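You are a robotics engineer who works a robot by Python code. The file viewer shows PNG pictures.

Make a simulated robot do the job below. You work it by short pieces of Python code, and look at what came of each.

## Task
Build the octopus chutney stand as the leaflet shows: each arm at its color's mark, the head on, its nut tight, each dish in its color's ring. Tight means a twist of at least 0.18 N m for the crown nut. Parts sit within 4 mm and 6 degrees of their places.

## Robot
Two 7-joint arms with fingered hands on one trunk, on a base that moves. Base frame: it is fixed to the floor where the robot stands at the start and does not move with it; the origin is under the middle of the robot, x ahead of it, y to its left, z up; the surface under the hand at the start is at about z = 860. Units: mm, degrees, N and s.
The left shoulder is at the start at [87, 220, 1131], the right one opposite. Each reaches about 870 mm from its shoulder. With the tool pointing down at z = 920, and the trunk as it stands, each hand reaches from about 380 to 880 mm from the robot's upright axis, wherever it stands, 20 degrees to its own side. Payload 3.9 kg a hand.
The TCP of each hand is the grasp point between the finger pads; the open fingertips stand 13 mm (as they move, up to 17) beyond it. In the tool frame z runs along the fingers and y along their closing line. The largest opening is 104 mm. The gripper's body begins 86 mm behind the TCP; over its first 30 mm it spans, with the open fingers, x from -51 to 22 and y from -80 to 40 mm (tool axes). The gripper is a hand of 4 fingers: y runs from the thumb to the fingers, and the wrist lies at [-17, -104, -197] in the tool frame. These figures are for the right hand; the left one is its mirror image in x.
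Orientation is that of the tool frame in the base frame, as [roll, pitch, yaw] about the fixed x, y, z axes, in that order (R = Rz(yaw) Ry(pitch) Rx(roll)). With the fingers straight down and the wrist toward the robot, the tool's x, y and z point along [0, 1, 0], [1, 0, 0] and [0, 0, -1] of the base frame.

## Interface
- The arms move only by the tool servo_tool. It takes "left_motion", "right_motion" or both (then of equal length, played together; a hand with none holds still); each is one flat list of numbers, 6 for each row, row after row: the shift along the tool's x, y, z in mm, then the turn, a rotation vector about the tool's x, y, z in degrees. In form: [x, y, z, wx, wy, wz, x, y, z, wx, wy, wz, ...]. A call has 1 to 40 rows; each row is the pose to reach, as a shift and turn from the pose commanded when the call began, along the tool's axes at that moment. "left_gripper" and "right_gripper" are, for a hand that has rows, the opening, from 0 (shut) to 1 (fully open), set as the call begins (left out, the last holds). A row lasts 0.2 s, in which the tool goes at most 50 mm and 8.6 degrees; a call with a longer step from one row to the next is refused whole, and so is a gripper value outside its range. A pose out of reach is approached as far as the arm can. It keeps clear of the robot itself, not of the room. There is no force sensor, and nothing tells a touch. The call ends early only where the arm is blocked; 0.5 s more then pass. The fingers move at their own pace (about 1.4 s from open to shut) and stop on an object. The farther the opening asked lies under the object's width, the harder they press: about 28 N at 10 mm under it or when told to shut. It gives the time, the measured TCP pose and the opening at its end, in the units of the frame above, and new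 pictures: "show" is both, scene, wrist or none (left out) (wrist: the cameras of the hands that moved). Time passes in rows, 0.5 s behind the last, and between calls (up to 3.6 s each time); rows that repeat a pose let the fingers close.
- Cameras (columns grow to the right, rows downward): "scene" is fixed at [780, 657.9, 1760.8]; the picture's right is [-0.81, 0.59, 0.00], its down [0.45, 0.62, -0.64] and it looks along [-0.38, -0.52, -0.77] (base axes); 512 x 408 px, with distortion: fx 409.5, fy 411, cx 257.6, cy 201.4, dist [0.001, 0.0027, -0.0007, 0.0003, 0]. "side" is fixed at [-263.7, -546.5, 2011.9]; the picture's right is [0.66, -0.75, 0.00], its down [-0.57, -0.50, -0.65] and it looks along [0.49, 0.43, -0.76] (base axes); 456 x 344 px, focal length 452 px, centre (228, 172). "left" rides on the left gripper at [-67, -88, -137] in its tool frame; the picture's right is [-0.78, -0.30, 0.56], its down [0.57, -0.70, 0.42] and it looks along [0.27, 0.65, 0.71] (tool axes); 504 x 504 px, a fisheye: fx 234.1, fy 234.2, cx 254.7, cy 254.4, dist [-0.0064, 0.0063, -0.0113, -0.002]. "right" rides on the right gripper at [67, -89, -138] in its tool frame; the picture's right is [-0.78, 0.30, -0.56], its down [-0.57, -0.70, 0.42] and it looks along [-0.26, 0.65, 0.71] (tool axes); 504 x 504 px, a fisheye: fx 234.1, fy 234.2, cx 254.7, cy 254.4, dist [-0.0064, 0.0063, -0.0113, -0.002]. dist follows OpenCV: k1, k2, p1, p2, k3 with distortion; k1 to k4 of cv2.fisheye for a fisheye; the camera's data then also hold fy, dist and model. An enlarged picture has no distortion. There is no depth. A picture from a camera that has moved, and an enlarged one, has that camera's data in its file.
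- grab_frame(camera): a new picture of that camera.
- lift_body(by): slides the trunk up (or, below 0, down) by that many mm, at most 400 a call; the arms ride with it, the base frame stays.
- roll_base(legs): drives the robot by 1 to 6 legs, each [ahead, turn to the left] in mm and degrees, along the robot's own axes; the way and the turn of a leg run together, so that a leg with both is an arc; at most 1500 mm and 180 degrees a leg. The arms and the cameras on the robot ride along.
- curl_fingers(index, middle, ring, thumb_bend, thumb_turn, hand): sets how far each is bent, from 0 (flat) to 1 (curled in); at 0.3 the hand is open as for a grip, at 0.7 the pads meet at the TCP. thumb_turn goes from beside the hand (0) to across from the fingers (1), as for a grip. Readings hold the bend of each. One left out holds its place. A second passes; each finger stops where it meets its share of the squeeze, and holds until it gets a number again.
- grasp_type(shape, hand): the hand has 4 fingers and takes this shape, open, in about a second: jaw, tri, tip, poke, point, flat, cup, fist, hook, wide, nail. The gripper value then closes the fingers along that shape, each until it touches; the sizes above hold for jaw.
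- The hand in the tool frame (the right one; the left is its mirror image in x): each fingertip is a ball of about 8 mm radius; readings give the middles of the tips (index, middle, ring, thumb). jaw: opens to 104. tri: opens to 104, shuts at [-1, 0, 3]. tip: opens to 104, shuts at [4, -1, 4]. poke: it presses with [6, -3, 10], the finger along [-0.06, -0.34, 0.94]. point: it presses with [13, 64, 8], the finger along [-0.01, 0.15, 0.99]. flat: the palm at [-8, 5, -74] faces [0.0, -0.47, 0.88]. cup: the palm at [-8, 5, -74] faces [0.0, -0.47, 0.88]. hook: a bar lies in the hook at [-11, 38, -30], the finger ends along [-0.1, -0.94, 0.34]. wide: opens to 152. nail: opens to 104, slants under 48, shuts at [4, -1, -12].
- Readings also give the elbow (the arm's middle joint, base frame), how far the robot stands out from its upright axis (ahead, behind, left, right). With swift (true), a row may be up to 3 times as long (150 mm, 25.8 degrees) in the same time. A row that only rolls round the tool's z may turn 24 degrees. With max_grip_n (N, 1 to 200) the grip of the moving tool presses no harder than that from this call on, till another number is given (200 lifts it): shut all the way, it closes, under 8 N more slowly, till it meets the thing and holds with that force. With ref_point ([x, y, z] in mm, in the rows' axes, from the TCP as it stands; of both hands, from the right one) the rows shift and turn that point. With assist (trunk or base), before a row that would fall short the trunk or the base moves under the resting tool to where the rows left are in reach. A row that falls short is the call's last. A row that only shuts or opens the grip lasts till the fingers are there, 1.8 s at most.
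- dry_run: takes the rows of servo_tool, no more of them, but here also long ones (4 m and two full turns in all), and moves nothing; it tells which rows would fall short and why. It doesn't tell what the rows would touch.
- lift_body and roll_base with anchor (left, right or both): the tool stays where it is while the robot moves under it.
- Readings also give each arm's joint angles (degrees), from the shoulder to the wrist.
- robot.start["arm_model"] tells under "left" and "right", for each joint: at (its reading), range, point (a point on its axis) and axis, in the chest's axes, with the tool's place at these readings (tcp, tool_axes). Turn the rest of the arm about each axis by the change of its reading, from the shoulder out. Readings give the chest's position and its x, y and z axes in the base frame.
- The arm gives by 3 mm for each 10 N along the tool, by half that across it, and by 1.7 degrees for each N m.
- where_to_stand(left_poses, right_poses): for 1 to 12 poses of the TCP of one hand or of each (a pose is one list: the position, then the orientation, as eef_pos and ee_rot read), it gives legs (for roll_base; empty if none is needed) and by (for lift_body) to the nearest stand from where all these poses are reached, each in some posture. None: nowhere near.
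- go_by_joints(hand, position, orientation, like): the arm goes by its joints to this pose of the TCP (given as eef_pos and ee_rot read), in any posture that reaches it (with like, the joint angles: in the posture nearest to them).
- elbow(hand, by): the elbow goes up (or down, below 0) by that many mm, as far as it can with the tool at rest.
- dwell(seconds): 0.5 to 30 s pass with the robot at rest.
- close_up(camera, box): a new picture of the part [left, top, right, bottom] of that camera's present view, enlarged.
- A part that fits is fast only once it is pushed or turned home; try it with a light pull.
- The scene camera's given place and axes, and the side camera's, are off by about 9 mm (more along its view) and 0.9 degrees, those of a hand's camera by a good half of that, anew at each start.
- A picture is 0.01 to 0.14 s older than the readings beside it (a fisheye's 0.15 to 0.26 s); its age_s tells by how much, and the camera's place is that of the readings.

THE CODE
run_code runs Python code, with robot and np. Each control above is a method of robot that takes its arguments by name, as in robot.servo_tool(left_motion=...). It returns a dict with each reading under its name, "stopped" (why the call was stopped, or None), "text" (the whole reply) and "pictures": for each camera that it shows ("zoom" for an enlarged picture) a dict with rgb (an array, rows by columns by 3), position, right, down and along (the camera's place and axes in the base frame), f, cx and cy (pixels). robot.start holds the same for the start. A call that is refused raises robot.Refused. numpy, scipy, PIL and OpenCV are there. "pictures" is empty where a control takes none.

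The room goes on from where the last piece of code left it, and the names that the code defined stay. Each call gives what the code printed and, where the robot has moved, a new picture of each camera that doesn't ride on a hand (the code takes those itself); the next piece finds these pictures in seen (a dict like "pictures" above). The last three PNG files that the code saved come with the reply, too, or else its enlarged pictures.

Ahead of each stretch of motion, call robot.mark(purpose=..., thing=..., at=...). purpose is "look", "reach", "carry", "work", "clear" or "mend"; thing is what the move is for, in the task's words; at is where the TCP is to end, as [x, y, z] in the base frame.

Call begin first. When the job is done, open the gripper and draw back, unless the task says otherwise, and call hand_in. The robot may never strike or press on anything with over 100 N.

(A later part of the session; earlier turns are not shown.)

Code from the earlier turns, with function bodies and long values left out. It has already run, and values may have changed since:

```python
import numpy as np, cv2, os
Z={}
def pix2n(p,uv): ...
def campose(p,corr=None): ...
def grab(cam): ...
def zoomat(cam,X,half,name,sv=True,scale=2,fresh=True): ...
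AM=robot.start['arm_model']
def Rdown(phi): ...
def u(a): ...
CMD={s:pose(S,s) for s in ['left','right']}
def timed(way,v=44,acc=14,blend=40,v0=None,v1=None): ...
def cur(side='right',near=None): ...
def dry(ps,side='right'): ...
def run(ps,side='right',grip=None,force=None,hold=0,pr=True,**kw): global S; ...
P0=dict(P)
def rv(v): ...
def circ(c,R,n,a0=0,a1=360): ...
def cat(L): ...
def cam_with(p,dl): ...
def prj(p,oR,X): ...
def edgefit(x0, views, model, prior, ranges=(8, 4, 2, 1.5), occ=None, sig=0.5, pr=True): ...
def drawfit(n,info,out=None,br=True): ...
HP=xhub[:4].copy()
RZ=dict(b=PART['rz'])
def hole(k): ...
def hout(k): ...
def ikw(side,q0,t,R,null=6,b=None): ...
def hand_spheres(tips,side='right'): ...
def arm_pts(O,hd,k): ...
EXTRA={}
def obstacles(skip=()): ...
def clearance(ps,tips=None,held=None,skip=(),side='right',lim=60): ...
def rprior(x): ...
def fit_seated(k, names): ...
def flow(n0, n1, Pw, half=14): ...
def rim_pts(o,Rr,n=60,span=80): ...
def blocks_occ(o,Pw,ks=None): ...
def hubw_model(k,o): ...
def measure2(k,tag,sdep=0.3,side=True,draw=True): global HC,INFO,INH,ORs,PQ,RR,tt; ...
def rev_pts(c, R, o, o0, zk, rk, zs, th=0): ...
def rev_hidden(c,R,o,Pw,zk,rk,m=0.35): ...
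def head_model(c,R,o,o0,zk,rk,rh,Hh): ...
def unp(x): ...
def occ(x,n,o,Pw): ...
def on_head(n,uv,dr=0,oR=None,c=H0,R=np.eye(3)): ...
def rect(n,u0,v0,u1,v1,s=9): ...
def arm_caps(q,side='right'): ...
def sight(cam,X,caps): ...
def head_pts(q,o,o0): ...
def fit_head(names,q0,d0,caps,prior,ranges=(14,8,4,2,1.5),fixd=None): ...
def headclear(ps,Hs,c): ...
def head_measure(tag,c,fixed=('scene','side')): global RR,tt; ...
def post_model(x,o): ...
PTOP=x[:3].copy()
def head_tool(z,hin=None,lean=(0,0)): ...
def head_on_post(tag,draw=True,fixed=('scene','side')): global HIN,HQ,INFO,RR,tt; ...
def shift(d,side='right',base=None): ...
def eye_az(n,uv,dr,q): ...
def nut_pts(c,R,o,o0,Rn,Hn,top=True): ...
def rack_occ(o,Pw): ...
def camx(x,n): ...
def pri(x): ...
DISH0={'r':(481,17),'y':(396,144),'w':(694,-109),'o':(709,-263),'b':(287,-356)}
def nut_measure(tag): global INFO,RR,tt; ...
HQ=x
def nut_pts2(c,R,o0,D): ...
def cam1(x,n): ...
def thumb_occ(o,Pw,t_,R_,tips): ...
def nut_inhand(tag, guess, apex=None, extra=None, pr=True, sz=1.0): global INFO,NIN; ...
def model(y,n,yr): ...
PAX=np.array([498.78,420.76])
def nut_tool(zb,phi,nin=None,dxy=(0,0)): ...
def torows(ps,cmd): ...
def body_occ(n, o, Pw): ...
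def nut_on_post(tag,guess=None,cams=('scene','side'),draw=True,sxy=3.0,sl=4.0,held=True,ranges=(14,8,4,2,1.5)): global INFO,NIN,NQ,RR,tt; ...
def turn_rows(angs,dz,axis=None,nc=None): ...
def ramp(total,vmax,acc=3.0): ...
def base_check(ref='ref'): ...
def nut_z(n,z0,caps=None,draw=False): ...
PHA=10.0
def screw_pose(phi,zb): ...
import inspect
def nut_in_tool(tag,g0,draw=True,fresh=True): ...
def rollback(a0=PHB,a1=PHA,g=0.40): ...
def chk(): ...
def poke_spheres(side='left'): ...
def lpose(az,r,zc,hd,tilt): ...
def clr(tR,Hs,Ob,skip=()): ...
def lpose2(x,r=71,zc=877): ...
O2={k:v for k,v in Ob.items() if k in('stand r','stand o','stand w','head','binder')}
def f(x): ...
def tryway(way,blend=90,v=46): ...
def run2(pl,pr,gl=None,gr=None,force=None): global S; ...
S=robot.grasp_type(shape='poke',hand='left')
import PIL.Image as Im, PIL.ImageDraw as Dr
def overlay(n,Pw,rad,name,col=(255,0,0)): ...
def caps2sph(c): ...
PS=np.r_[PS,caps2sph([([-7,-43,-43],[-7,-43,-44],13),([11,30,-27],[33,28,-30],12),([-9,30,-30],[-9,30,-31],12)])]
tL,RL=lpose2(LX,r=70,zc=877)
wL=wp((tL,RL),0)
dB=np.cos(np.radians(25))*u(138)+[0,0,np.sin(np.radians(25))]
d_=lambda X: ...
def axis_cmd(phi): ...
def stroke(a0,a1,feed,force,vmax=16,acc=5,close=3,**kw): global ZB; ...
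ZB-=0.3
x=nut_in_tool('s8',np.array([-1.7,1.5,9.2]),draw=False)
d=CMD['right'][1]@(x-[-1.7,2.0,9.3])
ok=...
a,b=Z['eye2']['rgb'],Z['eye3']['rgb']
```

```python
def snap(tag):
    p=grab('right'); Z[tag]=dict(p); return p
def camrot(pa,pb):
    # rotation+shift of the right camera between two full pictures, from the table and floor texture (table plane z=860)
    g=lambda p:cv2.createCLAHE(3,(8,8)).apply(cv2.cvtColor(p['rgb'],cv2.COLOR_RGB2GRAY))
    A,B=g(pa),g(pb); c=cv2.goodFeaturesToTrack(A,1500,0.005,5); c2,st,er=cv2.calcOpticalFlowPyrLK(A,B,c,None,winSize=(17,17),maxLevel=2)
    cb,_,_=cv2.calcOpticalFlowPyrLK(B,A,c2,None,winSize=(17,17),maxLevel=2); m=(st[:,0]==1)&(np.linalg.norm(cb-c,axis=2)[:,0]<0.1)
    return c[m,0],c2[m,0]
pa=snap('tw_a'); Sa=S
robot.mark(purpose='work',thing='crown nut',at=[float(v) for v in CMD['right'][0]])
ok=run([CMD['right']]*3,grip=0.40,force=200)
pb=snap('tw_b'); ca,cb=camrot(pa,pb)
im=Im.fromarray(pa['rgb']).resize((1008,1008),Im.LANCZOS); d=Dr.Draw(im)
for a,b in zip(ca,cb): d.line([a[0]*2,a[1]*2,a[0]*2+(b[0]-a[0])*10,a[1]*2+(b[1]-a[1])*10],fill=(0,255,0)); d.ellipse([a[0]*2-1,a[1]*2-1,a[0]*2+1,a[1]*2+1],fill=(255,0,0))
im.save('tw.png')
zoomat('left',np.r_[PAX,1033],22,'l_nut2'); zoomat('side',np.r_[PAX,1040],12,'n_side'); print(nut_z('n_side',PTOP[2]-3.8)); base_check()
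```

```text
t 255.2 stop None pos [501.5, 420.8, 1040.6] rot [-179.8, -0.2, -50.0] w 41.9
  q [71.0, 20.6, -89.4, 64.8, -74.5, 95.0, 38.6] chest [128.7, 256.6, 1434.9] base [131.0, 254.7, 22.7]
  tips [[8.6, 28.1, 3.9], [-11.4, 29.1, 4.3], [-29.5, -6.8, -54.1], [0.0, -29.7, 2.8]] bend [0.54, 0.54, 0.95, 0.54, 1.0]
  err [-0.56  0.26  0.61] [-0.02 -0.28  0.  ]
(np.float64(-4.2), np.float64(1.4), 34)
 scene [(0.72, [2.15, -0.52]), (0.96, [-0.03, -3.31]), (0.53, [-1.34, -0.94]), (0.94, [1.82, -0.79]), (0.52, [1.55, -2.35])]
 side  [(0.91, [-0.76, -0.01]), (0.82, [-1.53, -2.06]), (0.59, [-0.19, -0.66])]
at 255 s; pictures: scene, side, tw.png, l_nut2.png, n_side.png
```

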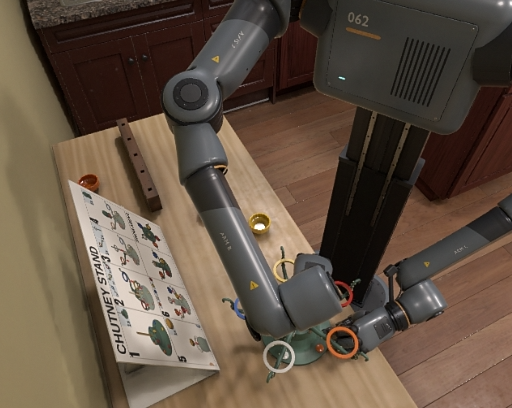

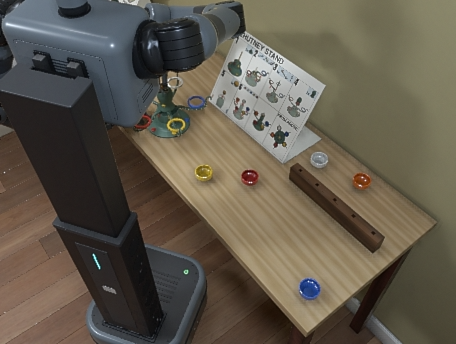

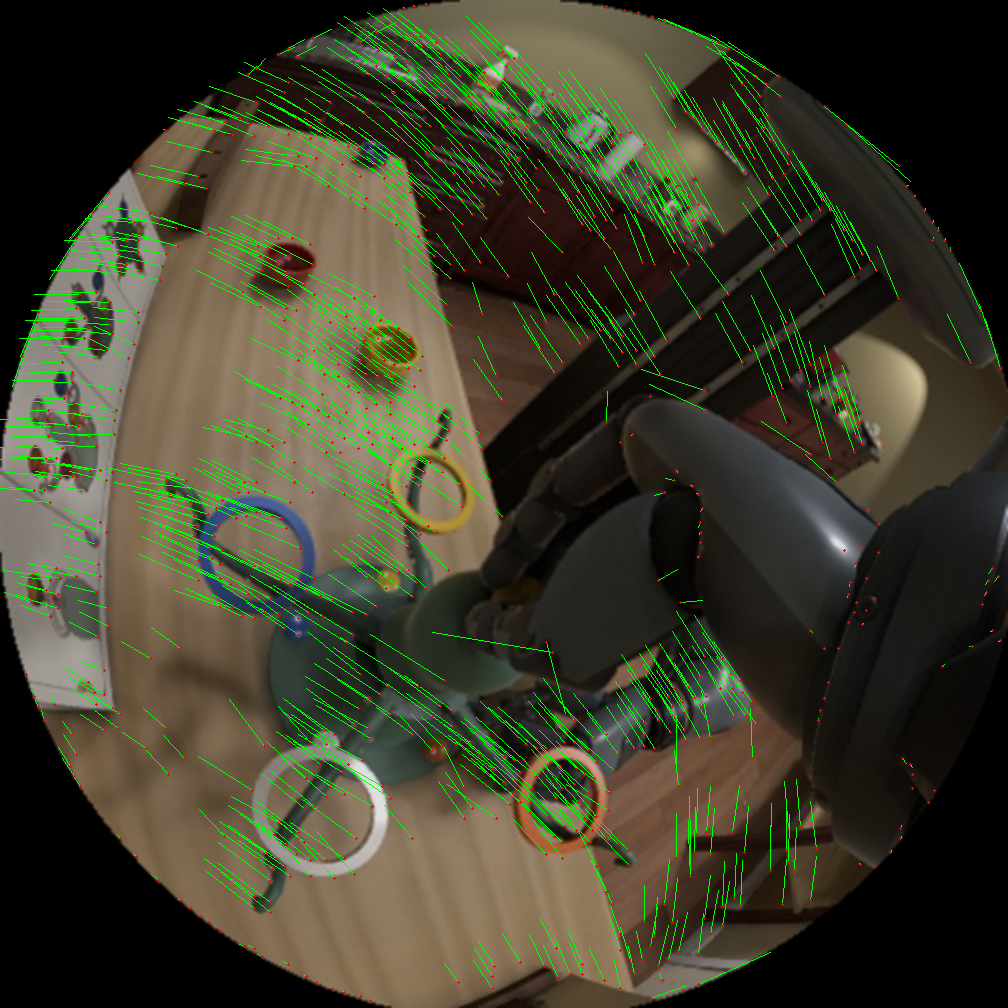

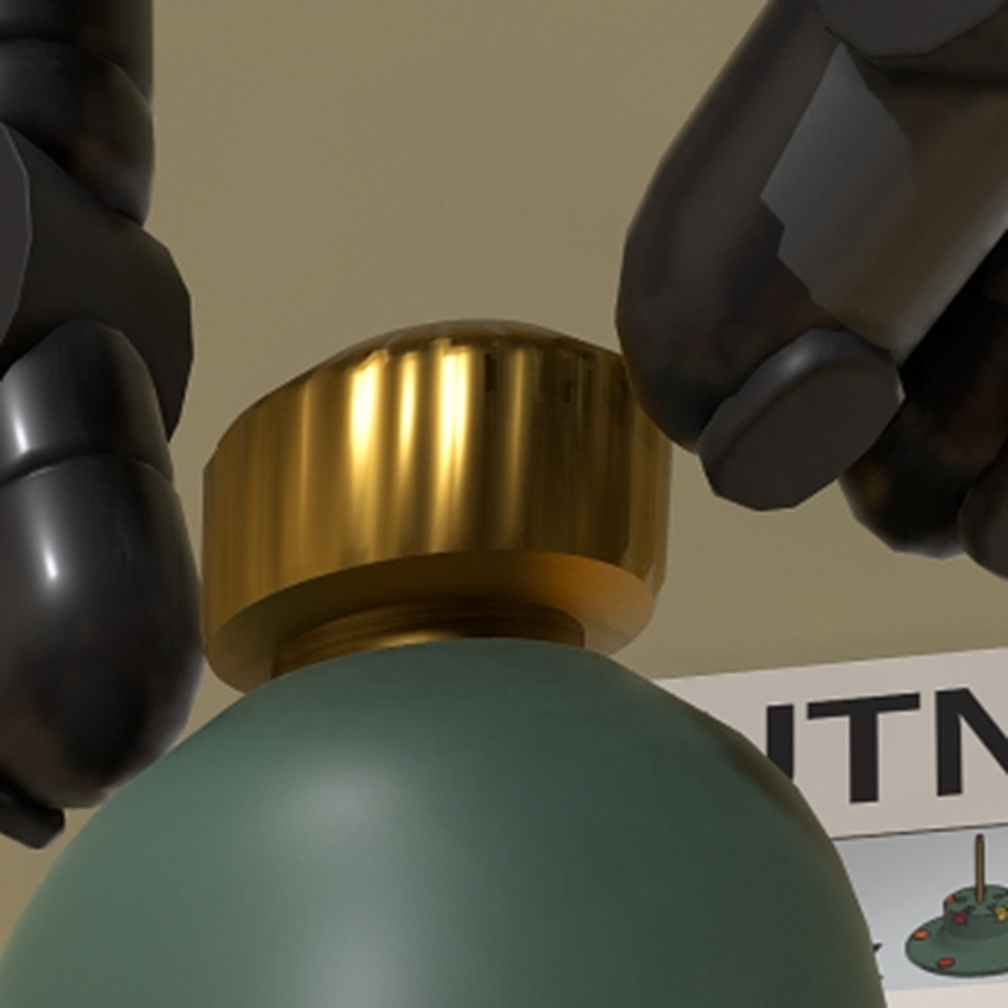

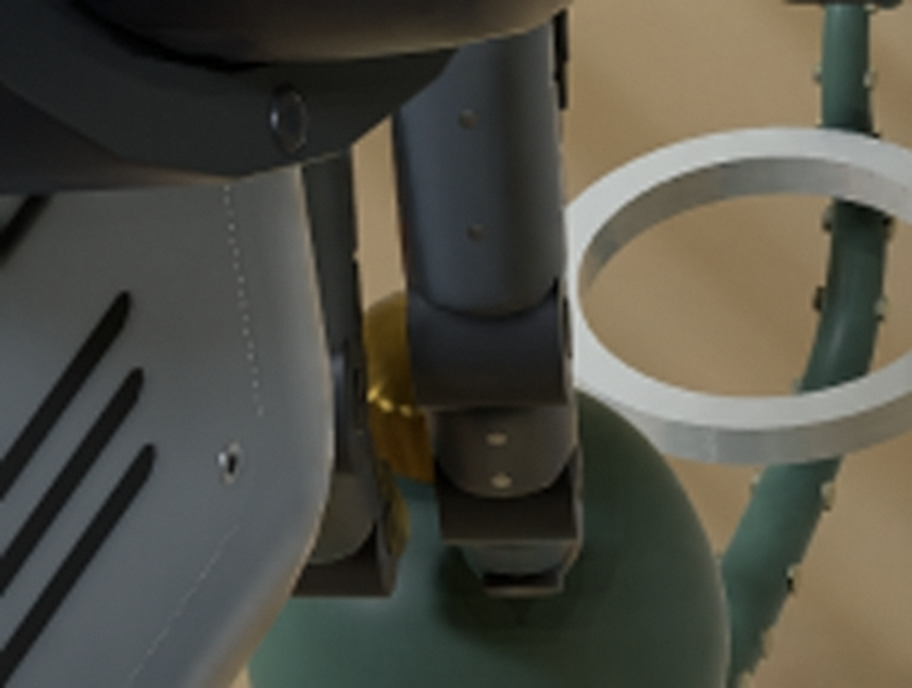

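```python
from scipy.optimize import least_squares
def rel_motion(pa,pb):
    ca,cb=camrot(pa,pb); o,R=campose(pb); Xs=[];U=[];kind=[]
    nL=np.cross(P0['Lbl']-P0['Lbr'],P0['Ltr']-P0['Lbr']); nL/=np.linalg.norm(nL)
    for a,b in zip(ca,cb):
        if np.hypot(*(b-254))>235: continue
        d=R@pix2n(pb,b[None])[0]; d/=np.linalg.norm(d); X=None
        s=(P0['Lbr']-o)@nL/(d@nL); Xl=o+s*d
        if s>0 and 880<Xl[2]<1115 and -15<Xl[1]<365: X=Xl;k_=1
        elif d[2]<0:
            Xt=o+d*(860-o[2])/d[2]; fe=200+(Xt[1]+408)*206/1096
            if Xt[0]>fe+15 and Xt[0]<640 and -380<Xt[1]<250: X=Xt;k_=0
            elif Xt[1]<-600: X=o+d*2600;k_=2
        if X is not None: Xs.append(X);U.append(a);kind.append(k_)
    Xs=np.array(Xs);U=np.array(U); t=CMD['right'][0]
    def res(x):
        Rd=rv(x[3:]); return (prj(pb,(t+x[:3]+Rd@(o-t),Rd@R),Xs)-U).ravel()
    r=least_squares(res,np.zeros(6),loss='cauchy',f_scale=0.15); e=np.abs(r.fun)
    J=r.jac; sd=np.sqrt(np.diag(np.linalg.inv(J.T@J)))*0.2
    print('n',np.bincount(kind),'med',np.median(e).round(2),'shift',r.x[:3].round(2),'rot',r.x[3:].round(2),'sd',sd.round(2)); return r.x
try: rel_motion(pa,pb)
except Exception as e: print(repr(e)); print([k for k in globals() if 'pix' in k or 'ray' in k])
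```

```text
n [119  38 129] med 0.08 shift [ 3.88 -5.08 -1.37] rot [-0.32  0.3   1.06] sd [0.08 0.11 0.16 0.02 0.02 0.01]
at 255 s; pictures: none, as the robot has not moved
```

```python
print(DISH0)
DK=list(DISH0)
ims=[]
for k in DK:
    X=np.r_[DISH0[k][:2],875]
    zoomat('side',X,16,'d_side_'+k,sv=False); zoomat('scene',X,16,'d_scene_'+k,sv=False)
    ims.append(np.vstack([cv2.resize(Z['d_side_'+k]['rgb'],(380,287)),cv2.resize(Z['d_scene_'+k]['rgb'],(380,303))]))
Im.fromarray(np.hstack(ims)).save('dishes.png')
zoomat('left',np.r_[DISH0['y'][:2],875],35,'d_left_y'); zoomat('left',np.r_[DISH0['r'][:2],875],28,'d_left_r')
```

```text
{'r': (481, 17), 'y': (396, 144), 'w': (694, -109), 'o': (709, -263), 'b': (287, -356)}
at 255 s; pictures: dishes.png, d_left_y.png, d_left_r.png
```

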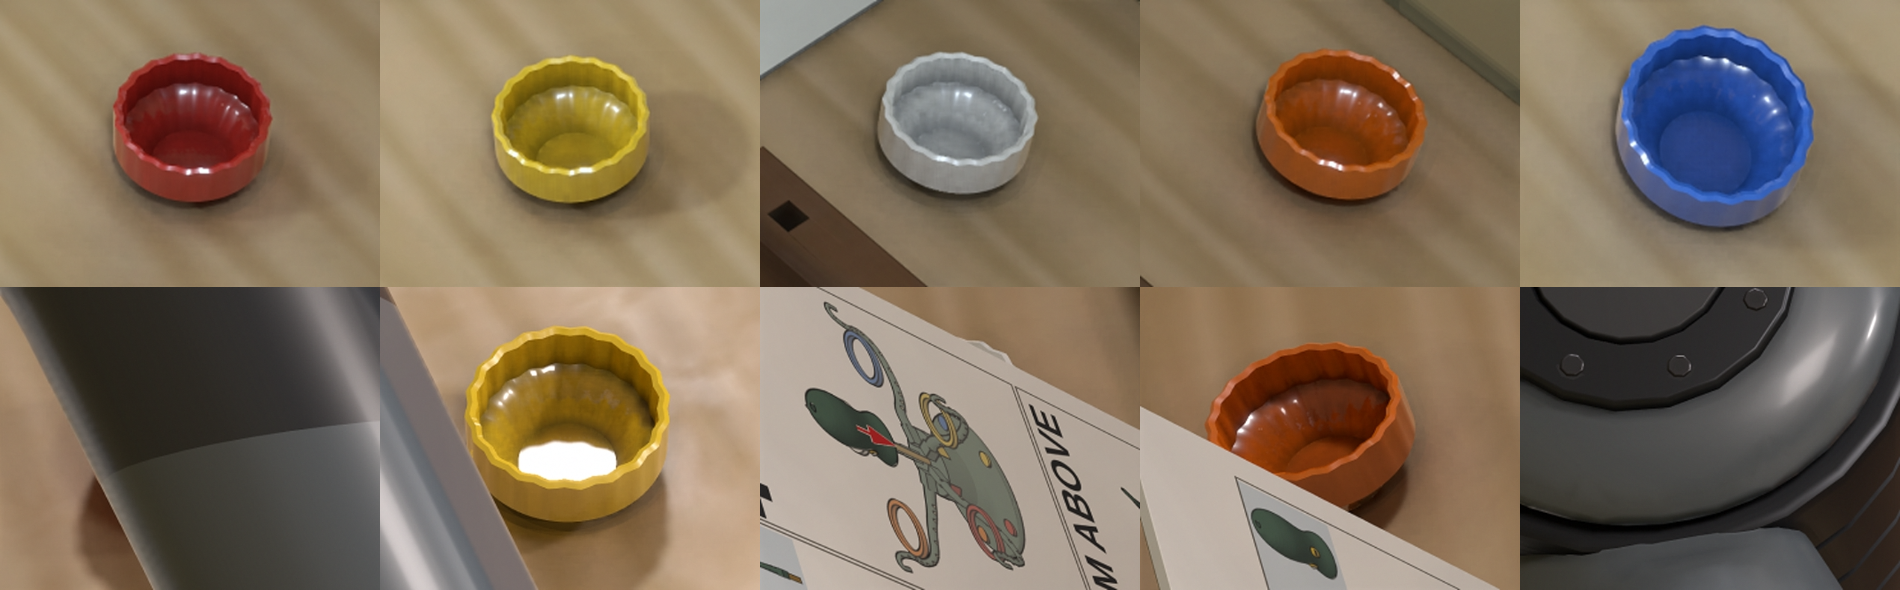

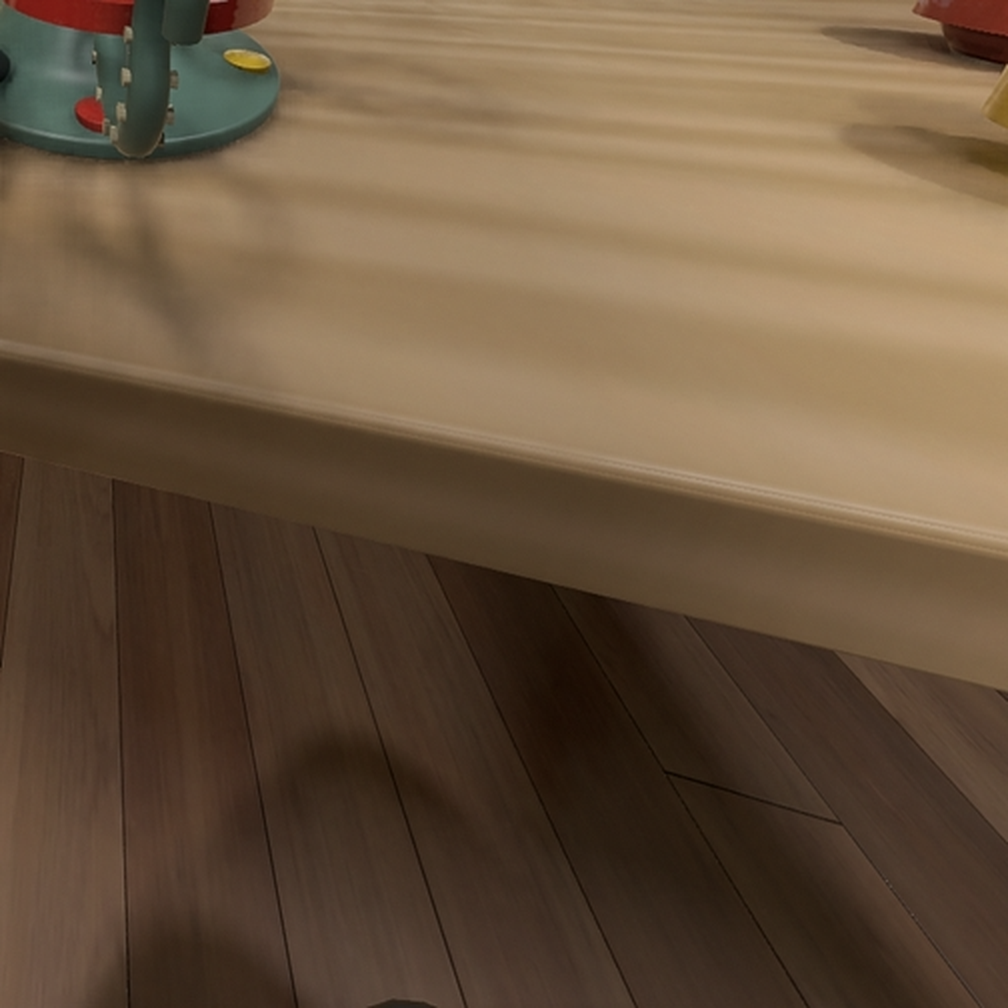

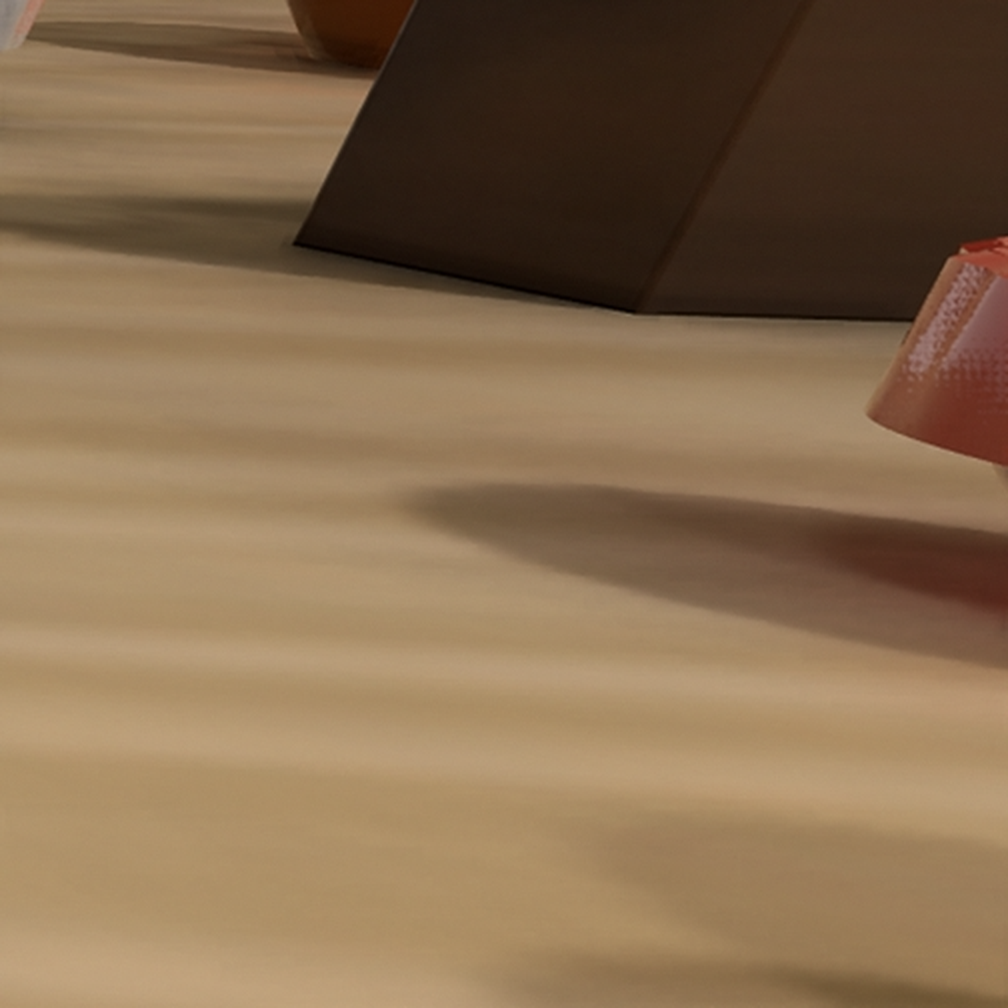

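```python
DD=dict(R=29.8,Rb=30.0,Ri=26.5,H=27.5,hb=12.5)   # top outer radius, band bottom radius, inner rim radius, height, band bottom height
def dish_pts(ol0,D,inner=True):
    # dish frame: origin at the band's bottom centre, z up; ol0: camera in that frame
    az=np.degrees(np.arctan2(ol0[1],ol0[0])); hh=D['H']-D['hb']; dist=np.hypot(*ol0[:2]); a=np.degrees(np.arccos(min(0.999,30/dist))) if dist>31 else 0
    L=[circ([0,0,hh],D['R'],44,az+max(a,10)+3,az+360-max(a,10)),circ([0,0,0],D['Rb'],28,az-a+6,az+a-2),circ([0,0,hh],D['R'],14,az-a*0.8,az+a*0.8)]
    if inner: L+=[circ([0,0,hh],D['Ri'],16,az-70,az+75),circ([0,0,hh],D['Ri'],16,az+115,az+250)]
    return cat(L)
rc=arm_caps(np.array(S['right_joint angles']))
for k in 'yr':
    zoomat('right',np.r_[DISH0[k][:2],875],22,'d_right_'+k,sv=False)
views=['d_side_'+k for k in DK]+['d_scene_y','d_scene_o','d_right_y']
Lq=[P0['Lbr'],P0['Lbl'],P0['Ltl'],P0['Ltr']]
def leaf_occ(o,Pw,m=4):
    a=P0['Lbr']; e1=P0['Lbl']-a; e2=P0['Ltr']-a; out=[]
    for X in Pw:
        s=np.linalg.solve(np.c_[e1,e2,o-X],o-a); out.append(-m/400<s[0]<1+m/400 and -m/300<s[1]<1+m/300 and 0<s[2]<1)
    return np.array(out)
def mdl(x,n,xr):
    k=n[-1]; i=DK.index(k); D=dict(R=x[10],Rb=x[11],Ri=x[12],H=x[13],hb=x[14]); oR=cam_with(Z[n],x[15:21] if 'right' in n else np.zeros(6))
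    c=np.r_[x[2*i:2*i+2],860+D['hb']]; P_,T_=dish_pts(campose(Z[n])[0]-np.r_[xr[2*i:2*i+2],872],D); return oR,P_+c,T_
x0=np.r_[np.concatenate([DISH0[k][:2] for k in DK]),29.8,30,26.5,27.5,12.5,np.zeros(6)].astype(float)
x,sd,info=edgefit(x0,views,mdl,lambda x:np.r_[(x[:10]-x0[:10])/10,(x[10:15]-x0[10:15])/2,x[15:18]/2,x[18:]/0.2],(30,20,12,8,4,3,2),lambda x,n,o,Pw:leaf_occ(o,Pw),sig=1.0)
print(x[:10].reshape(5,2),x[10:15],sd[10:15],x[15:])
def montage(names,info,out,w=500):
    ims=[]
    for n in names:
        drawfit(n,info,out='/tmp/_m',br=False); im=Im.open('/tmp/_m.png'); ims.append(np.array(im.resize((w,int(w*im.height/im.width)),Im.LANCZOS)))
    hh=max(i.shape[0] for i in ims); ims=[np.pad(i,((0,hh-i.shape[0]),(0,0),(0,0))) for i in ims]; c=min(3,len(ims)); ims+=[0*ims[0]]*(-len(ims)%c)
    Im.fromarray(np.vstack([np.hstack(ims[i:i+c]) for i in range(0,len(ims),c)])).save(out+'.png')
montage(views,info,'dishes',w=600)
```

```text
d_side_r n 109 med|e| 0.47 inl 68
   d_side_y n 108 med|e| 0.52 inl 65
   d_side_w n 107 med|e| 0.53 inl 60
   d_side_o n 106 med|e| 0.78 inl 43
   d_side_b n 100 med|e| 0.97 inl 40
   d_scene_y n 101 med|e| 0.71 inl 49
   d_scene_o n 74 med|e| 0.97 inl 26
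   d_right_y n 100 med|e| 0.45 inl 63
[[ 482.32   17.88]
 [ 396.84  143.97]
 [ 698.24 -107.63]
 [ 712.87 -262.55]
 [ 288.18 -354.99]] [27.13 28.25 27.05 28.85 14.38] [0.03 0.05 0.03 0.04 0.1 ] [-2.52 -3.23 -0.44 -0.12  0.14 -0.  ]
at 255 s; pictures: _m.png, dishes.png
```

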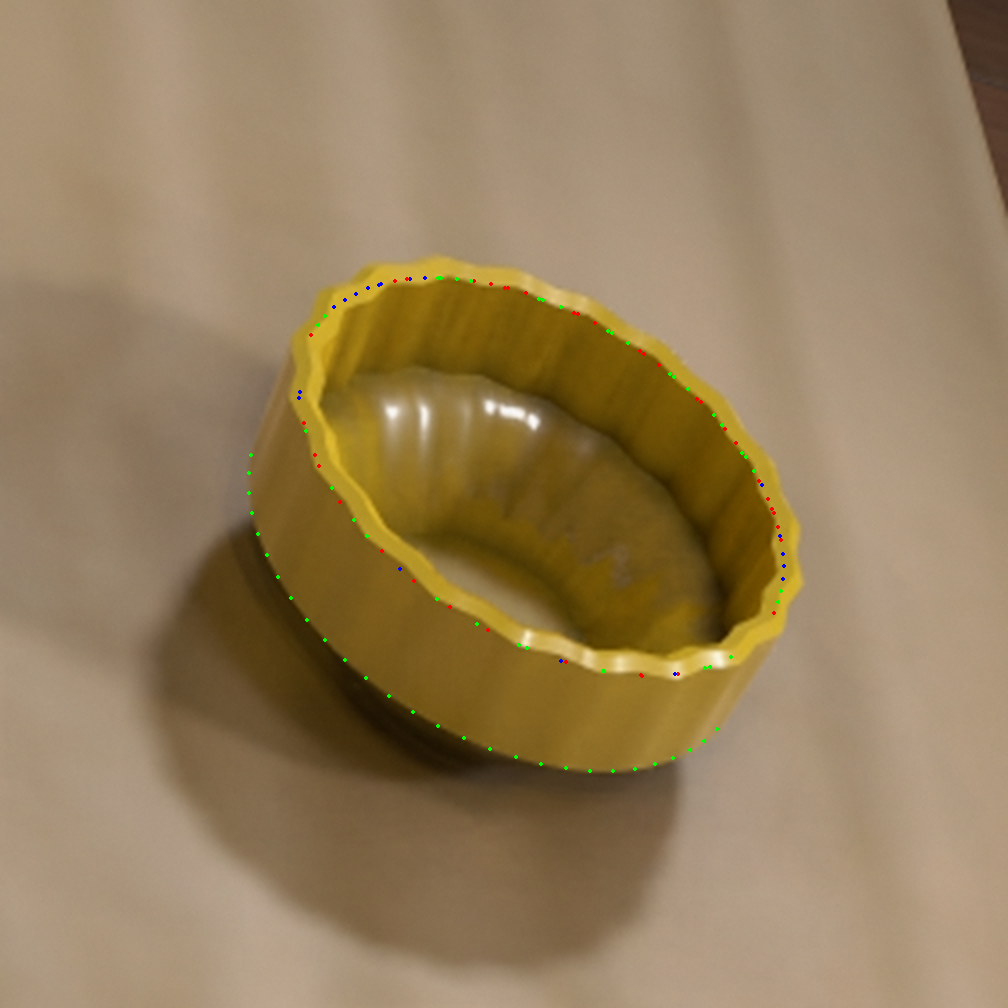

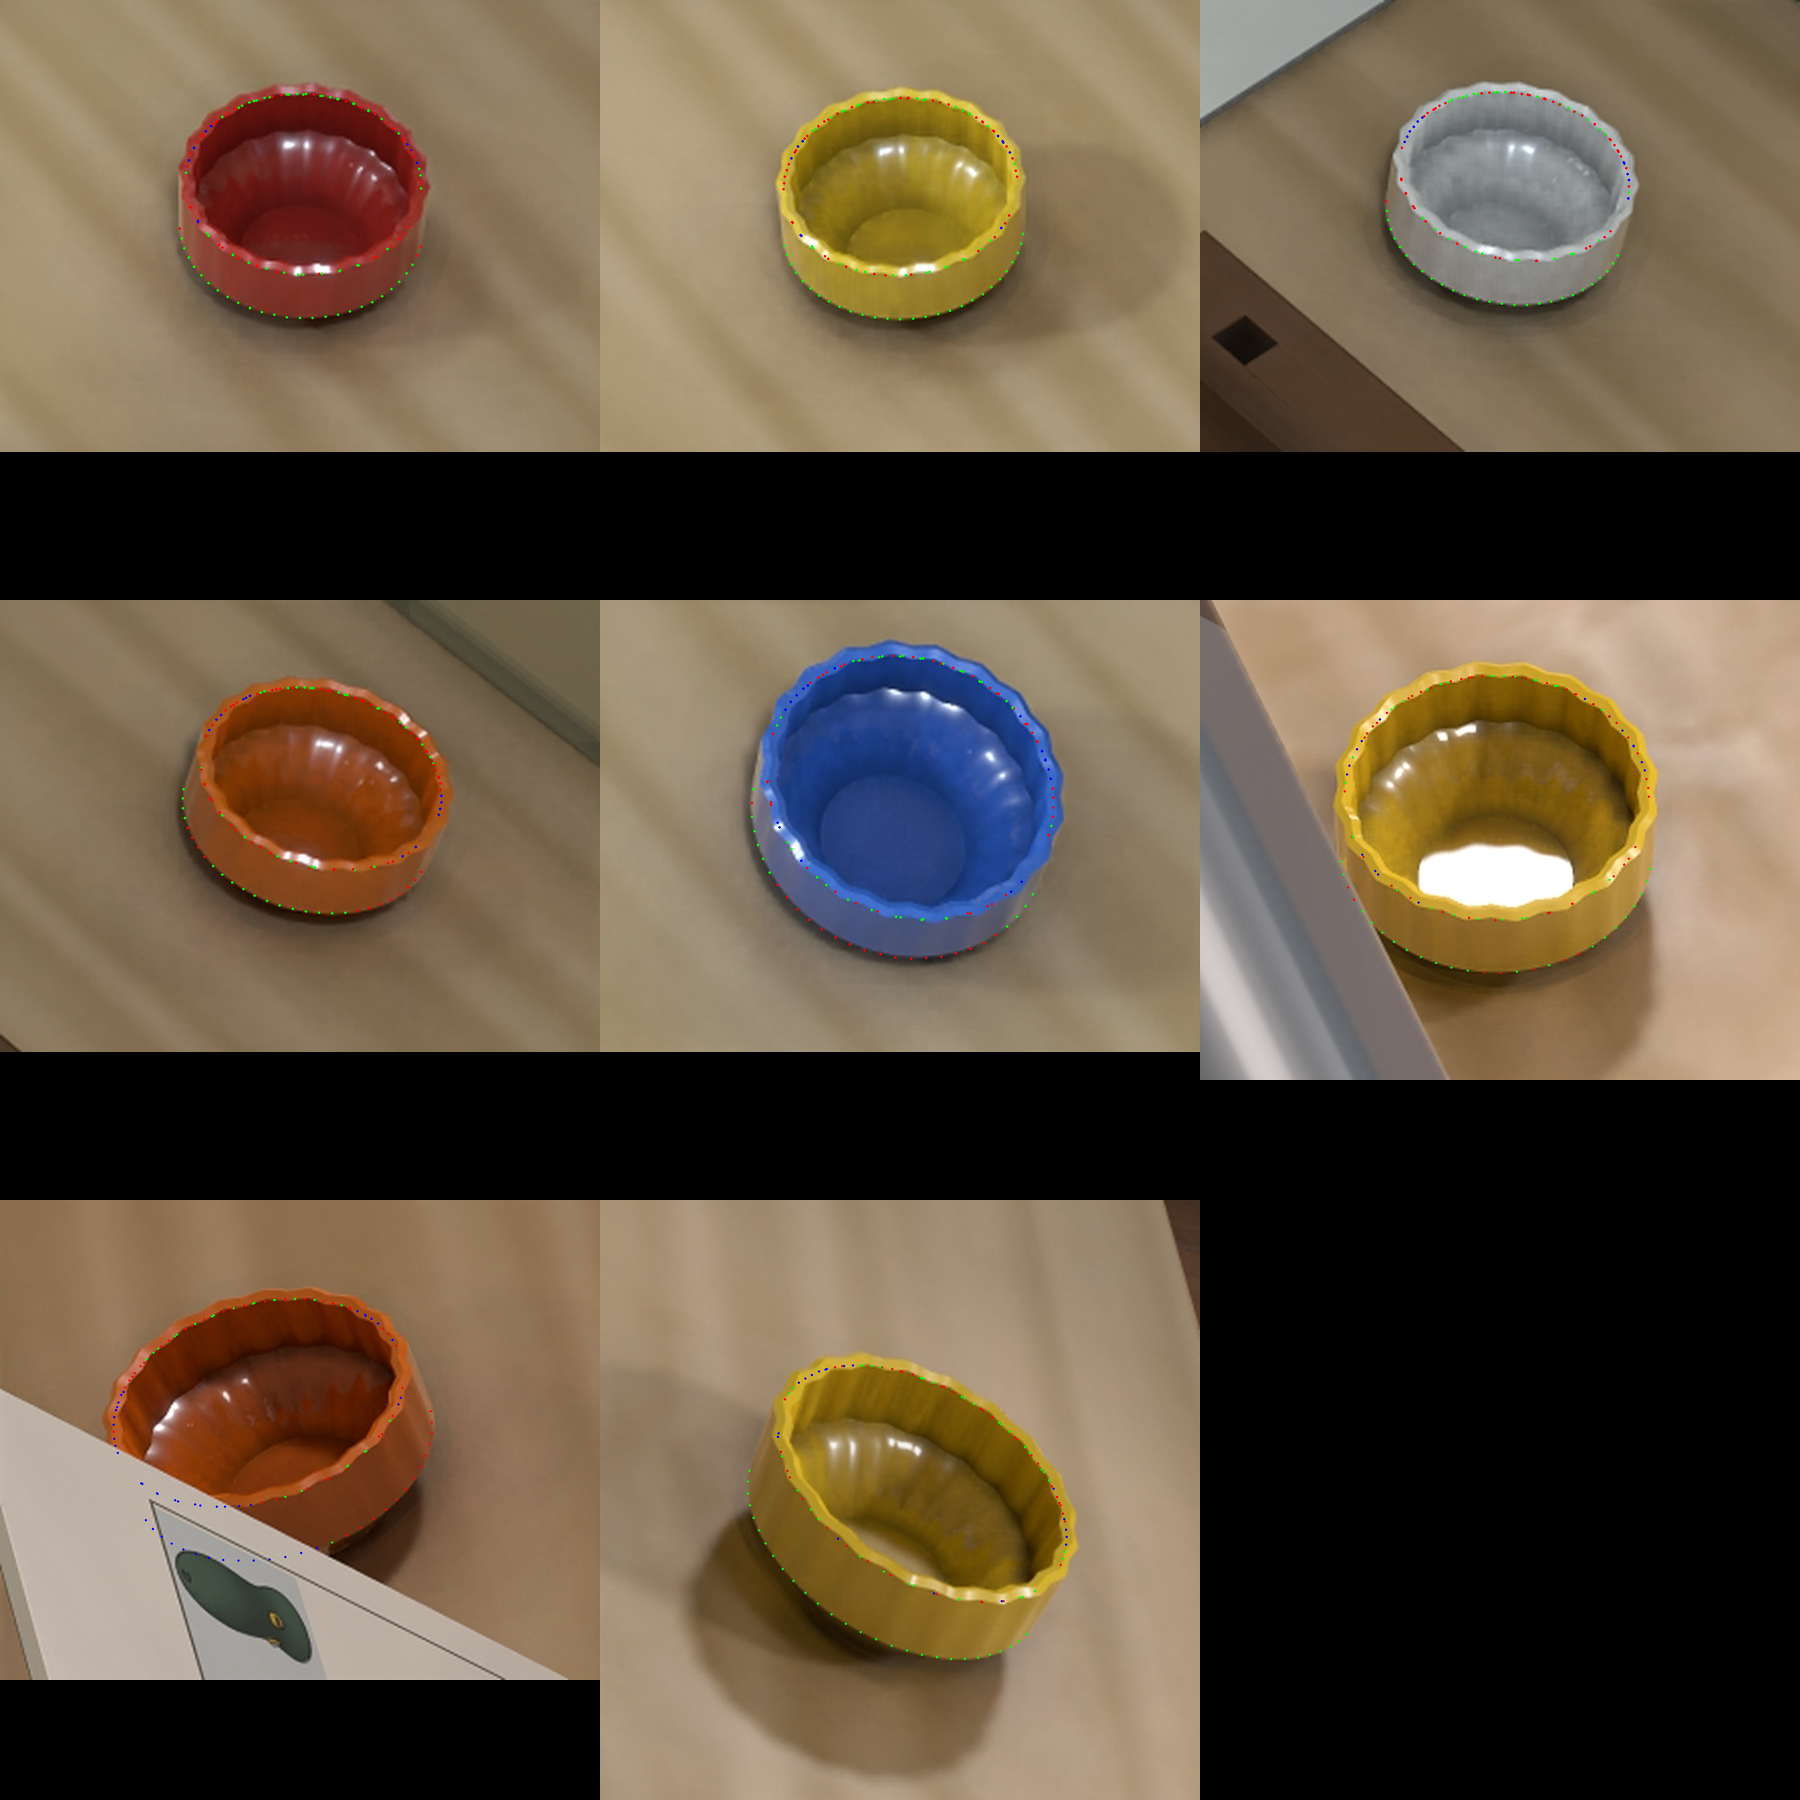

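```python
x1=x.copy(); x1[10:15]=[28.7,28.25,26.3,29.5,14.4]
x,sd,info=edgefit(x1,views,mdl,lambda x:np.r_[(x[:10]-x0[:10])/10,(x[10:15]-x1[10:15])/0.5,x[15:18]/2,x[18:]/0.2],(3,3,2,2),lambda x,n,o,Pw:leaf_occ(o,Pw),sig=1.0)
print(x[:10].reshape(5,2),x[10:15],sd[10:15],x[15:])
DD=dict(R=x[10],Rb=x[11],Ri=x[12],H=x[13],hb=x[14]); DISH={k:x[2*i:2*i+2].copy() for i,k in enumerate(DK)}
def montage(names,info,out,w=500):
    ims=[]
    for n in names:
        p=Z[n]; im=Im.fromarray(p['rgb']); s=w/im.width; im=im.resize((w,int(s*im.height)),Im.LANCZOS); d=Dr.Draw(im); uv,q,ok,e=info[n]
        for a,k,ee in zip(uv,ok,e):
            x_,y_=(a+.5)*s-.5; d.ellipse([x_-1.3,y_-1.3,x_+1.3,y_+1.3],fill=((0,255,0) if abs(ee)<1.0 else (255,0,0)) if k else (0,0,255))
        ims.append(np.array(im))
    hh=max(i.shape[0] for i in ims); ims=[np.pad(i,((0,hh-i.shape[0]),(0,0),(0,0))) for i in ims]; c=min(3,len(ims)); ims+=[0*ims[0]]*(-len(ims)%c)
    Im.fromarray(np.vstack([np.hstack(ims[i:i+c]) for i in range(0,len(ims),c)])).save(out+'.png')
montage(['d_side_b','d_scene_y','d_right_y'],info,'dishes',w=560)
```

```text
d_side_r n 117 med|e| 0.48 inl 76
   d_side_y n 118 med|e| 0.56 inl 76
   d_side_w n 118 med|e| 0.39 inl 83
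   d_side_o n 113 med|e| 0.88 inl 47
   d_side_b n 118 med|e| 0.61 inl 66
   d_scene_y n 115 med|e| 0.61 inl 67
   d_scene_o n 87 med|e| 0.73 inl 40
   d_right_y n 118 med|e| 0.58 inl 68
[[ 482.36   17.94]
 [ 396.82  143.87]
 [ 698.24 -107.61]
 [ 712.87 -262.42]
 [ 288.61 -354.73]] [28.47 28.42 25.57 30.68 14.58] [0.02 0.05 0.03 0.04 0.09] [-1.12 -1.69  0.88 -0.16  0.21  0.01]
at 255 s; pictures: dishes.png
```

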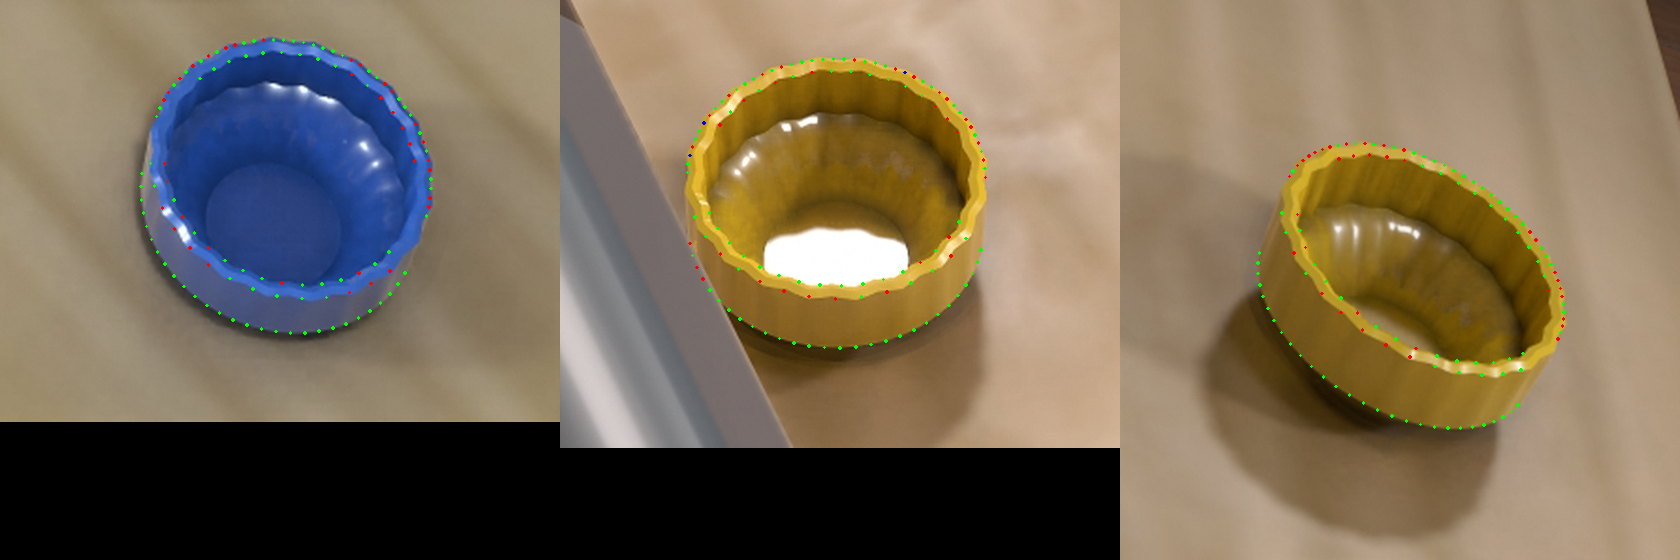

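```python
print(np.array(AM['right']['range']))
EXTRA['wall']=[np.r_[840+0.19*y_,y_,z_,2] for y_ in np.linspace(-450,0,24) for z_ in np.linspace(865,1300,22)]
def dish_sph(c): return [np.r_[c[:2]+24*u(a)[:2],c[2]+z_,5] for a in range(0,360,20) for z_ in (4,11)]
for k in DK: EXTRA['dish '+k]=dish_sph(np.r_[DISH[k],874.6])
def ringc(k): return np.r_[HP[:2]+106*u(hout(k))[:2],HP[2]+RZ[k]-0.5]
TO=[[10.5,48,3.5],[-11.3,48,4],[-30,-7,-54],[0,-49,2]]
HS=hand_spheres(TO); Ob=obstacles(())
q0=np.array(S['right_joint angles']); t0=CMD['right'][0]
def track(q,ps):
    mm=99
    for p_ in ps:
        q,e,m=ikw('right',q,*p_); mm=min(mm,m if e<2 else -1)
    return q,mm
def scan(X,skip):
    q,mm=track(q0,timed([(t0,-140),(np.r_[X[:2],1080],-140),(X,-140)],v=80,acc=80)); out={}
    for sg in (1,-1):
        qq=q.copy()
        for f_ in range(-140,120 if sg>0 else -420,sg*10):
            qq,e,m=ikw('right',qq,X,Rdown(f_))
            if e>2: break
            o=clr((X,Rdown(f_)),HS,Ob,skip); o.pop('table'); kk=min(o,key=o.get); out[f_]=(round(m),round(qq[5]),round(o[kk]),kk)
    return out
SC={}
for k in 'owbyr':
    SC['d'+k]=scan(np.r_[DISH[k],888],('dish '+k,)); print('dish',k,{f_:v for f_,v in sorted(SC['d'+k].items()) if f_%20==0})
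```

```text
[[ -66.  170.]
 [ -23.  147.]
 [-147.  147.]
 [   2.  144.]
 [-164.  164.]
 [-115.  115.]
 [-172.  172.]]
dish o {}
dish w {-160: (12, 86, -24, 'wall'), -140: (33, 79, -23, 'wall'), -120: (43, 72, -33, 'leaflet'), -100: (49, 66, -15, 'leaflet'), -80: (41, 58, -7, 'leaflet'), -60: (28, 50, -21, 'leaflet'), -40: (14, 41, 12, 'leaflet'), -20: (9, 30, 21, 'rack'), 0: (31, 10, 22, 'rack'), 20: (36, -15, 29, 'rack'), 40: (25, -31, 43, 'rack'), 60: (18, -47, 36, 'leaflet'), 80: (14, -63, 31, 'leaflet')}
dish b {-400: (33, 52, 169, 'rack'), -380: (37, 57, 165, 'rack'), -360: (35, 62, 166, 'rack'), -340: (34, 67, 169, 'rack'), -320: (33, 72, 179, 'rack'), -300: (31, 79, 187, 'rack'), -280: (18, 87, 192, 'rack'), -260: (20, 85, 194, 'rack'), -240: (29, 77, 183, 'rack'), -220: (41, 67, 169, 'rack'), -200: (46, 56, 162, 'rack'), -180: (47, 45, 147, 'rack'), -160: (49, 35, 136, 'rack'), -140: (51, 28, 139, 'rack'), -120: (43, 27, 151, 'rack'), -100: (9, 32, 174, 'rack')}
dish y {-400: (26, -80, 56, 'dish r'), -380: (30, -74, 65, 'dish r'), -360: (28, -64, 80, 'dish r'), -340: (28, -51, 84, 'dish r'), -320: (29, -35, 78, 'stand y'), -300: (31, -15, 72, 'stand y'), -280: (33, -2, 73, 'stand y'), -260: (36, 12, 60, 'dish r'), -240: (40, 28, 52, 'dish r'), -220: (43, 42, 56, 'dish r'), -200: (45, 53, 69, 'dish r'), -180: (46, 62, 88, 'dish r'), -160: (46, 69, 86, 'stand y'), -140: (40, 75, 71, 'stand y'), -120: (36, 79, 65, 'stand y'), -100: (34, 81, 66, 'stand y'), -80: (29, 83, 42, 'stand y'), -60: (21, 84, 42, 'stand y'), -40: (13, 85, 56, 'dish r'), -20: (5, 85, 65, 'dish r')}
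dish r {-400: (23, -66, 56, 'dish y'), -380: (20, -50, 64, 'rack'), -360: (14, -30, 74, 'leaflet'), -340: (13, -17, 77, 'leaflet'), -320: (16, -7, 86, 'leaflet'), -300: (25, 2, 88, 'dish y'), -280: (40, 15, 70, 'dish y'), -260: (48, 29, 59, 'dish y'), -240: (54, 41, 57, 'dish y'), -220: (57, 52, 56, 'dish y'), -200: (55, 60, 65, 'dish y'), -180: (49, 66, 71, 'leaflet'), -160: (45, 70, 72, 'leaflet'), -140: (42, 73, 74, 'leaflet'), -120: (39, 76, 88, 'leaflet'), -100: (38, 77, 77, 'dish y'), -80: (27, 78, 60, 'dish y'), -60: (13, 78, 52, 'dish y')}
at 255 s; pictures: none, as the robot has not moved
```

```python
Ob=obstacles(())
for k in 'owbyr':
    c=ringc(k); ap=np.array(arm_pts(hole(k),hout(k),k)); Ob['stand '+k]=ap[40:]
    SC['r'+k]=scan(c+[0,0,13],()); print('ring',k,c,{f_:v for f_,v in sorted(SC['r'+k].items()) if f_%20==0})
    Ob['stand '+k]=ap; Ob['dish '+k]=np.array(dish_sph(c))
```

```text
ring o [477.47 524.66 980.36] {-280: (7, 64, -4, 'stand o'), -260: (20, 52, -3, 'stand o'), -240: (46, 39, -8, 'stand o'), -220: (45, 53, 9, 'stand o'), -200: (38, 66, 12, 'stand o'), -180: (29, 78, 14, 'stand o'), -160: (20, 89, 21, 'stand o'), -140: (9, 98, 28, 'stand o'), -120: (1, 102, 18, 'stand o'), -100: (4, 102, 5, 'stand o'), -80: (8, 99, -10, 'stand o'), -60: (11, 95, 2, 'stand o'), -40: (15, 89, 16, 'stand o'), -20: (19, 82, 29, 'stand o'), 0: (23, 74, 37, 'head'), 20: (28, 64, 37, 'stand o'), 40: (26, 54, 25, 'stand o'), 60: (20, 44, 12, 'stand o'), 80: (31, 27, -4, 'stand o'), 100: (17, -3, -3, 'stand o')}
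ring w [590.99 473.28 969.36] {}
ring b [577.21 349.43 958.3 ] {-300: (11, 63, 23, 'stand b'), -280: (21, 45, 28, 'dish w'), -260: (51, 29, 16, 'stand b'), -240: (61, 46, 1, 'stand b'), -220: (56, 59, -10, 'stand b'), -200: (45, 70, 5, 'stand b'), -180: (36, 79, 19, 'stand b'), -160: (30, 85, 31, 'head'), -140: (26, 89, 34, 'head'), -120: (24, 91, 32, 'dish w'), -100: (25, 90, 22, 'stand b'), -80: (27, 88, 9, 'stand b'), -60: (30, 85, -7, 'stand b'), -40: (33, 80, -4, 'stand b'), -20: (31, 75, -5, 'stand b'), 0: (25, 69, 12, 'stand b'), 20: (11, 61, 11, 'stand b'), 40: (6, 49, 15, 'stand b'), 60: (19, 32, 23, 'stand b'), 80: (27, 7, 28, 'dish w'), 100: (10, -13, 16, 'stand b')}
ring y [455.17 324.27 947.56] {-300: (5, 57, -8, 'stand y'), -280: (23, 60, -1, 'stand y'), -260: (35, 45, 13, 'stand y'), -240: (41, 37, 26, 'stand y'), -220: (47, 50, 31, 'head'), -200: (53, 61, 36, 'head'), -180: (46, 69, 25, 'dish b'), -160: (39, 76, 14, 'stand y'), -140: (34, 81, -1, 'stand y'), -120: (31, 84, -7, 'stand y'), -100: (29, 86, -10, 'stand y'), -80: (29, 86, 6, 'stand y'), -60: (30, 85, 12, 'stand y'), -40: (28, 83, 13, 'stand y'), -20: (24, 80, 20, 'stand y'), 0: (20, 76, 27, 'stand y'), 20: (16, 71, 21, 'stand y')}
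ring r [393.52 432.56 936.46] {-280: (2, 59, 33, 'stand o'), -260: (22, 60, 29, 'dish y'), -240: (39, 46, 20, 'stand r'), -220: (56, 46, 6, 'stand r'), -200: (51, 57, -10, 'stand r'), -180: (45, 67, -7, 'stand r'), -160: (38, 76, -1, 'stand r'), -140: (32, 82, 14, 'stand r'), -120: (26, 87, 12, 'stand r'), -100: (22, 90, 16, 'stand r'), -80: (19, 91, 24, 'stand r'), -60: (18, 90, 26, 'stand r'), -40: (17, 88, 13, 'stand r'), -20: (18, 85, -2, 'stand r'), 0: (20, 80, -8, 'stand r'), 20: (22, 73, 8, 'stand r'), 40: (16, 66, 21, 'stand r'), 60: (2, 57, 26, 'stand o')}
at 255 s; pictures: none, as the robot has not moved
```

```python
ZG=887.7
def gpos(k): return np.r_[DISH[k],ZG]
seq=[('o',-50,-5),('w',-10,-40),('b',-130,-130),('y',-70,-25),('r',-95,-75)]
q=q0.copy(); last=(t0,-140)
for k,fg,fp in seq:
    X=gpos(k); q,m1=track(q,timed([last,(np.r_[last[0][:2],1075],last[1]),(np.r_[X[:2],1000],fg),(X,fg)],v=70,acc=70)); qa=q.copy()
    C=ringc(k)+[0,0,13]; q,m2=track(q,timed([(X,fg),(np.r_[X[:2],1000],fg),(np.r_[C[:2],1075],fp),(C,fp)],v=70,acc=70)); last=(C,fp)
    print(k,round(m1),qa.round(0),round(m2),q.round(0))
X=gpos('o')
for fg in (-70,-60,-50,-40,-30):
    o=clr((X,Rdown(fg)),HS,obstacles(()),('dish o',)); print(fg,{k:round(v) for k,v in o.items() if v<60})
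way=[cur(near=-140),(t0+[0,0,45],-140),(np.array([540,60,1085.]),-95),(X+[0,0,110],-50),(X+[0,0,42],-50)]
psR=timed(way,v=46,acc=14,blend=[0,25,150,60,0]); clearance(psR[2:],tips=TO,lim=80); r=dry(psR+[(X,Rdown(-50))])
tl=CMD['left'][0]
wayL=[cur('left'),(tl+[0,0,11],wL[1],wL[2]),(tL+[0,0,6]+dB*60,wL[1],wL[2]),(np.array([330,620,985.]),wL[1],wL[2]*0.9)]
psL=timed(wayL,v=36,acc=8,blend=[0,5,40,0]); print({k:round(min(clr(p_,PS,O2)[k] for p_ in psL),1) for k in ('stand r','stand o','table','binder')}); r=dry(psL,'left')
```

```text
o 25 [  21.   80.  -77.   56. -126.   23.  -82.] 14 [  92.   -1. -110.   76. -116.   76.  -46.]
w 10 [ -12.   73.  -26.   79. -145.   22. -119.] 16 [  84.    6. -108.   59. -107.   83.  -40.]
b 4 [ -14.   92.  -82.   79. -102.   27.  -21.] 15 [  71.   24. -102.   56.  -75.   90.   16.]
y 20 [  60.   34. -122.  106. -126.   84.   19.] 18 [  88.   13. -122.  104. -119.   80.  -11.]
r 16 [  43.   68. -101.  104. -127.   78.    3.] 18 [  77.   -5. -110.   65.  -91.   91.    6.]
-70 {'dish w': 58, 'wall': 25, 'table': 15}
-60 {'wall': 18, 'table': 15}
-50 {'wall': 14, 'table': 15}
-40 {'wall': 9, 'table': 15}
-30 {'wall': 9, 'table': 15}
{'post': (53.1, 0, array([  0., -49.,   2.])), 'leaflet': (62.9, 14, array([  70.,  -95., -145.])), 'head': (54.6, 0, array([  0., -49.,   2.])), 'rack': (79.7, 18, array([  0., -61., -12.])), 'dish o': (34.0, 18, array([-11.,  48.,   4.])), 'wall': (14.4, 18, array([ 12.,  55., -38.]))}
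22 every row is in reach
right fingertips at the last pose, as now bent (base frame): [[738.0, -278.0, 884.0], [723.0, -291.0, 884.0], [686.0, -276.0, 942.0], [694.0, -239.0, 885.0]]
{'stand r': 12.7, 'stand o': 12.6, 'table': 16.6, 'binder': 117.7}
11 every row is in reach
left fingertips at the last pose, as now bent (base frame): [[334.0, 613.0, 987.0], [303.0, 650.0, 1009.0], [296.0, 668.0, 1003.0], [306.0, 632.0, 1015.0]]
at 255 s; pictures: scene, side
```

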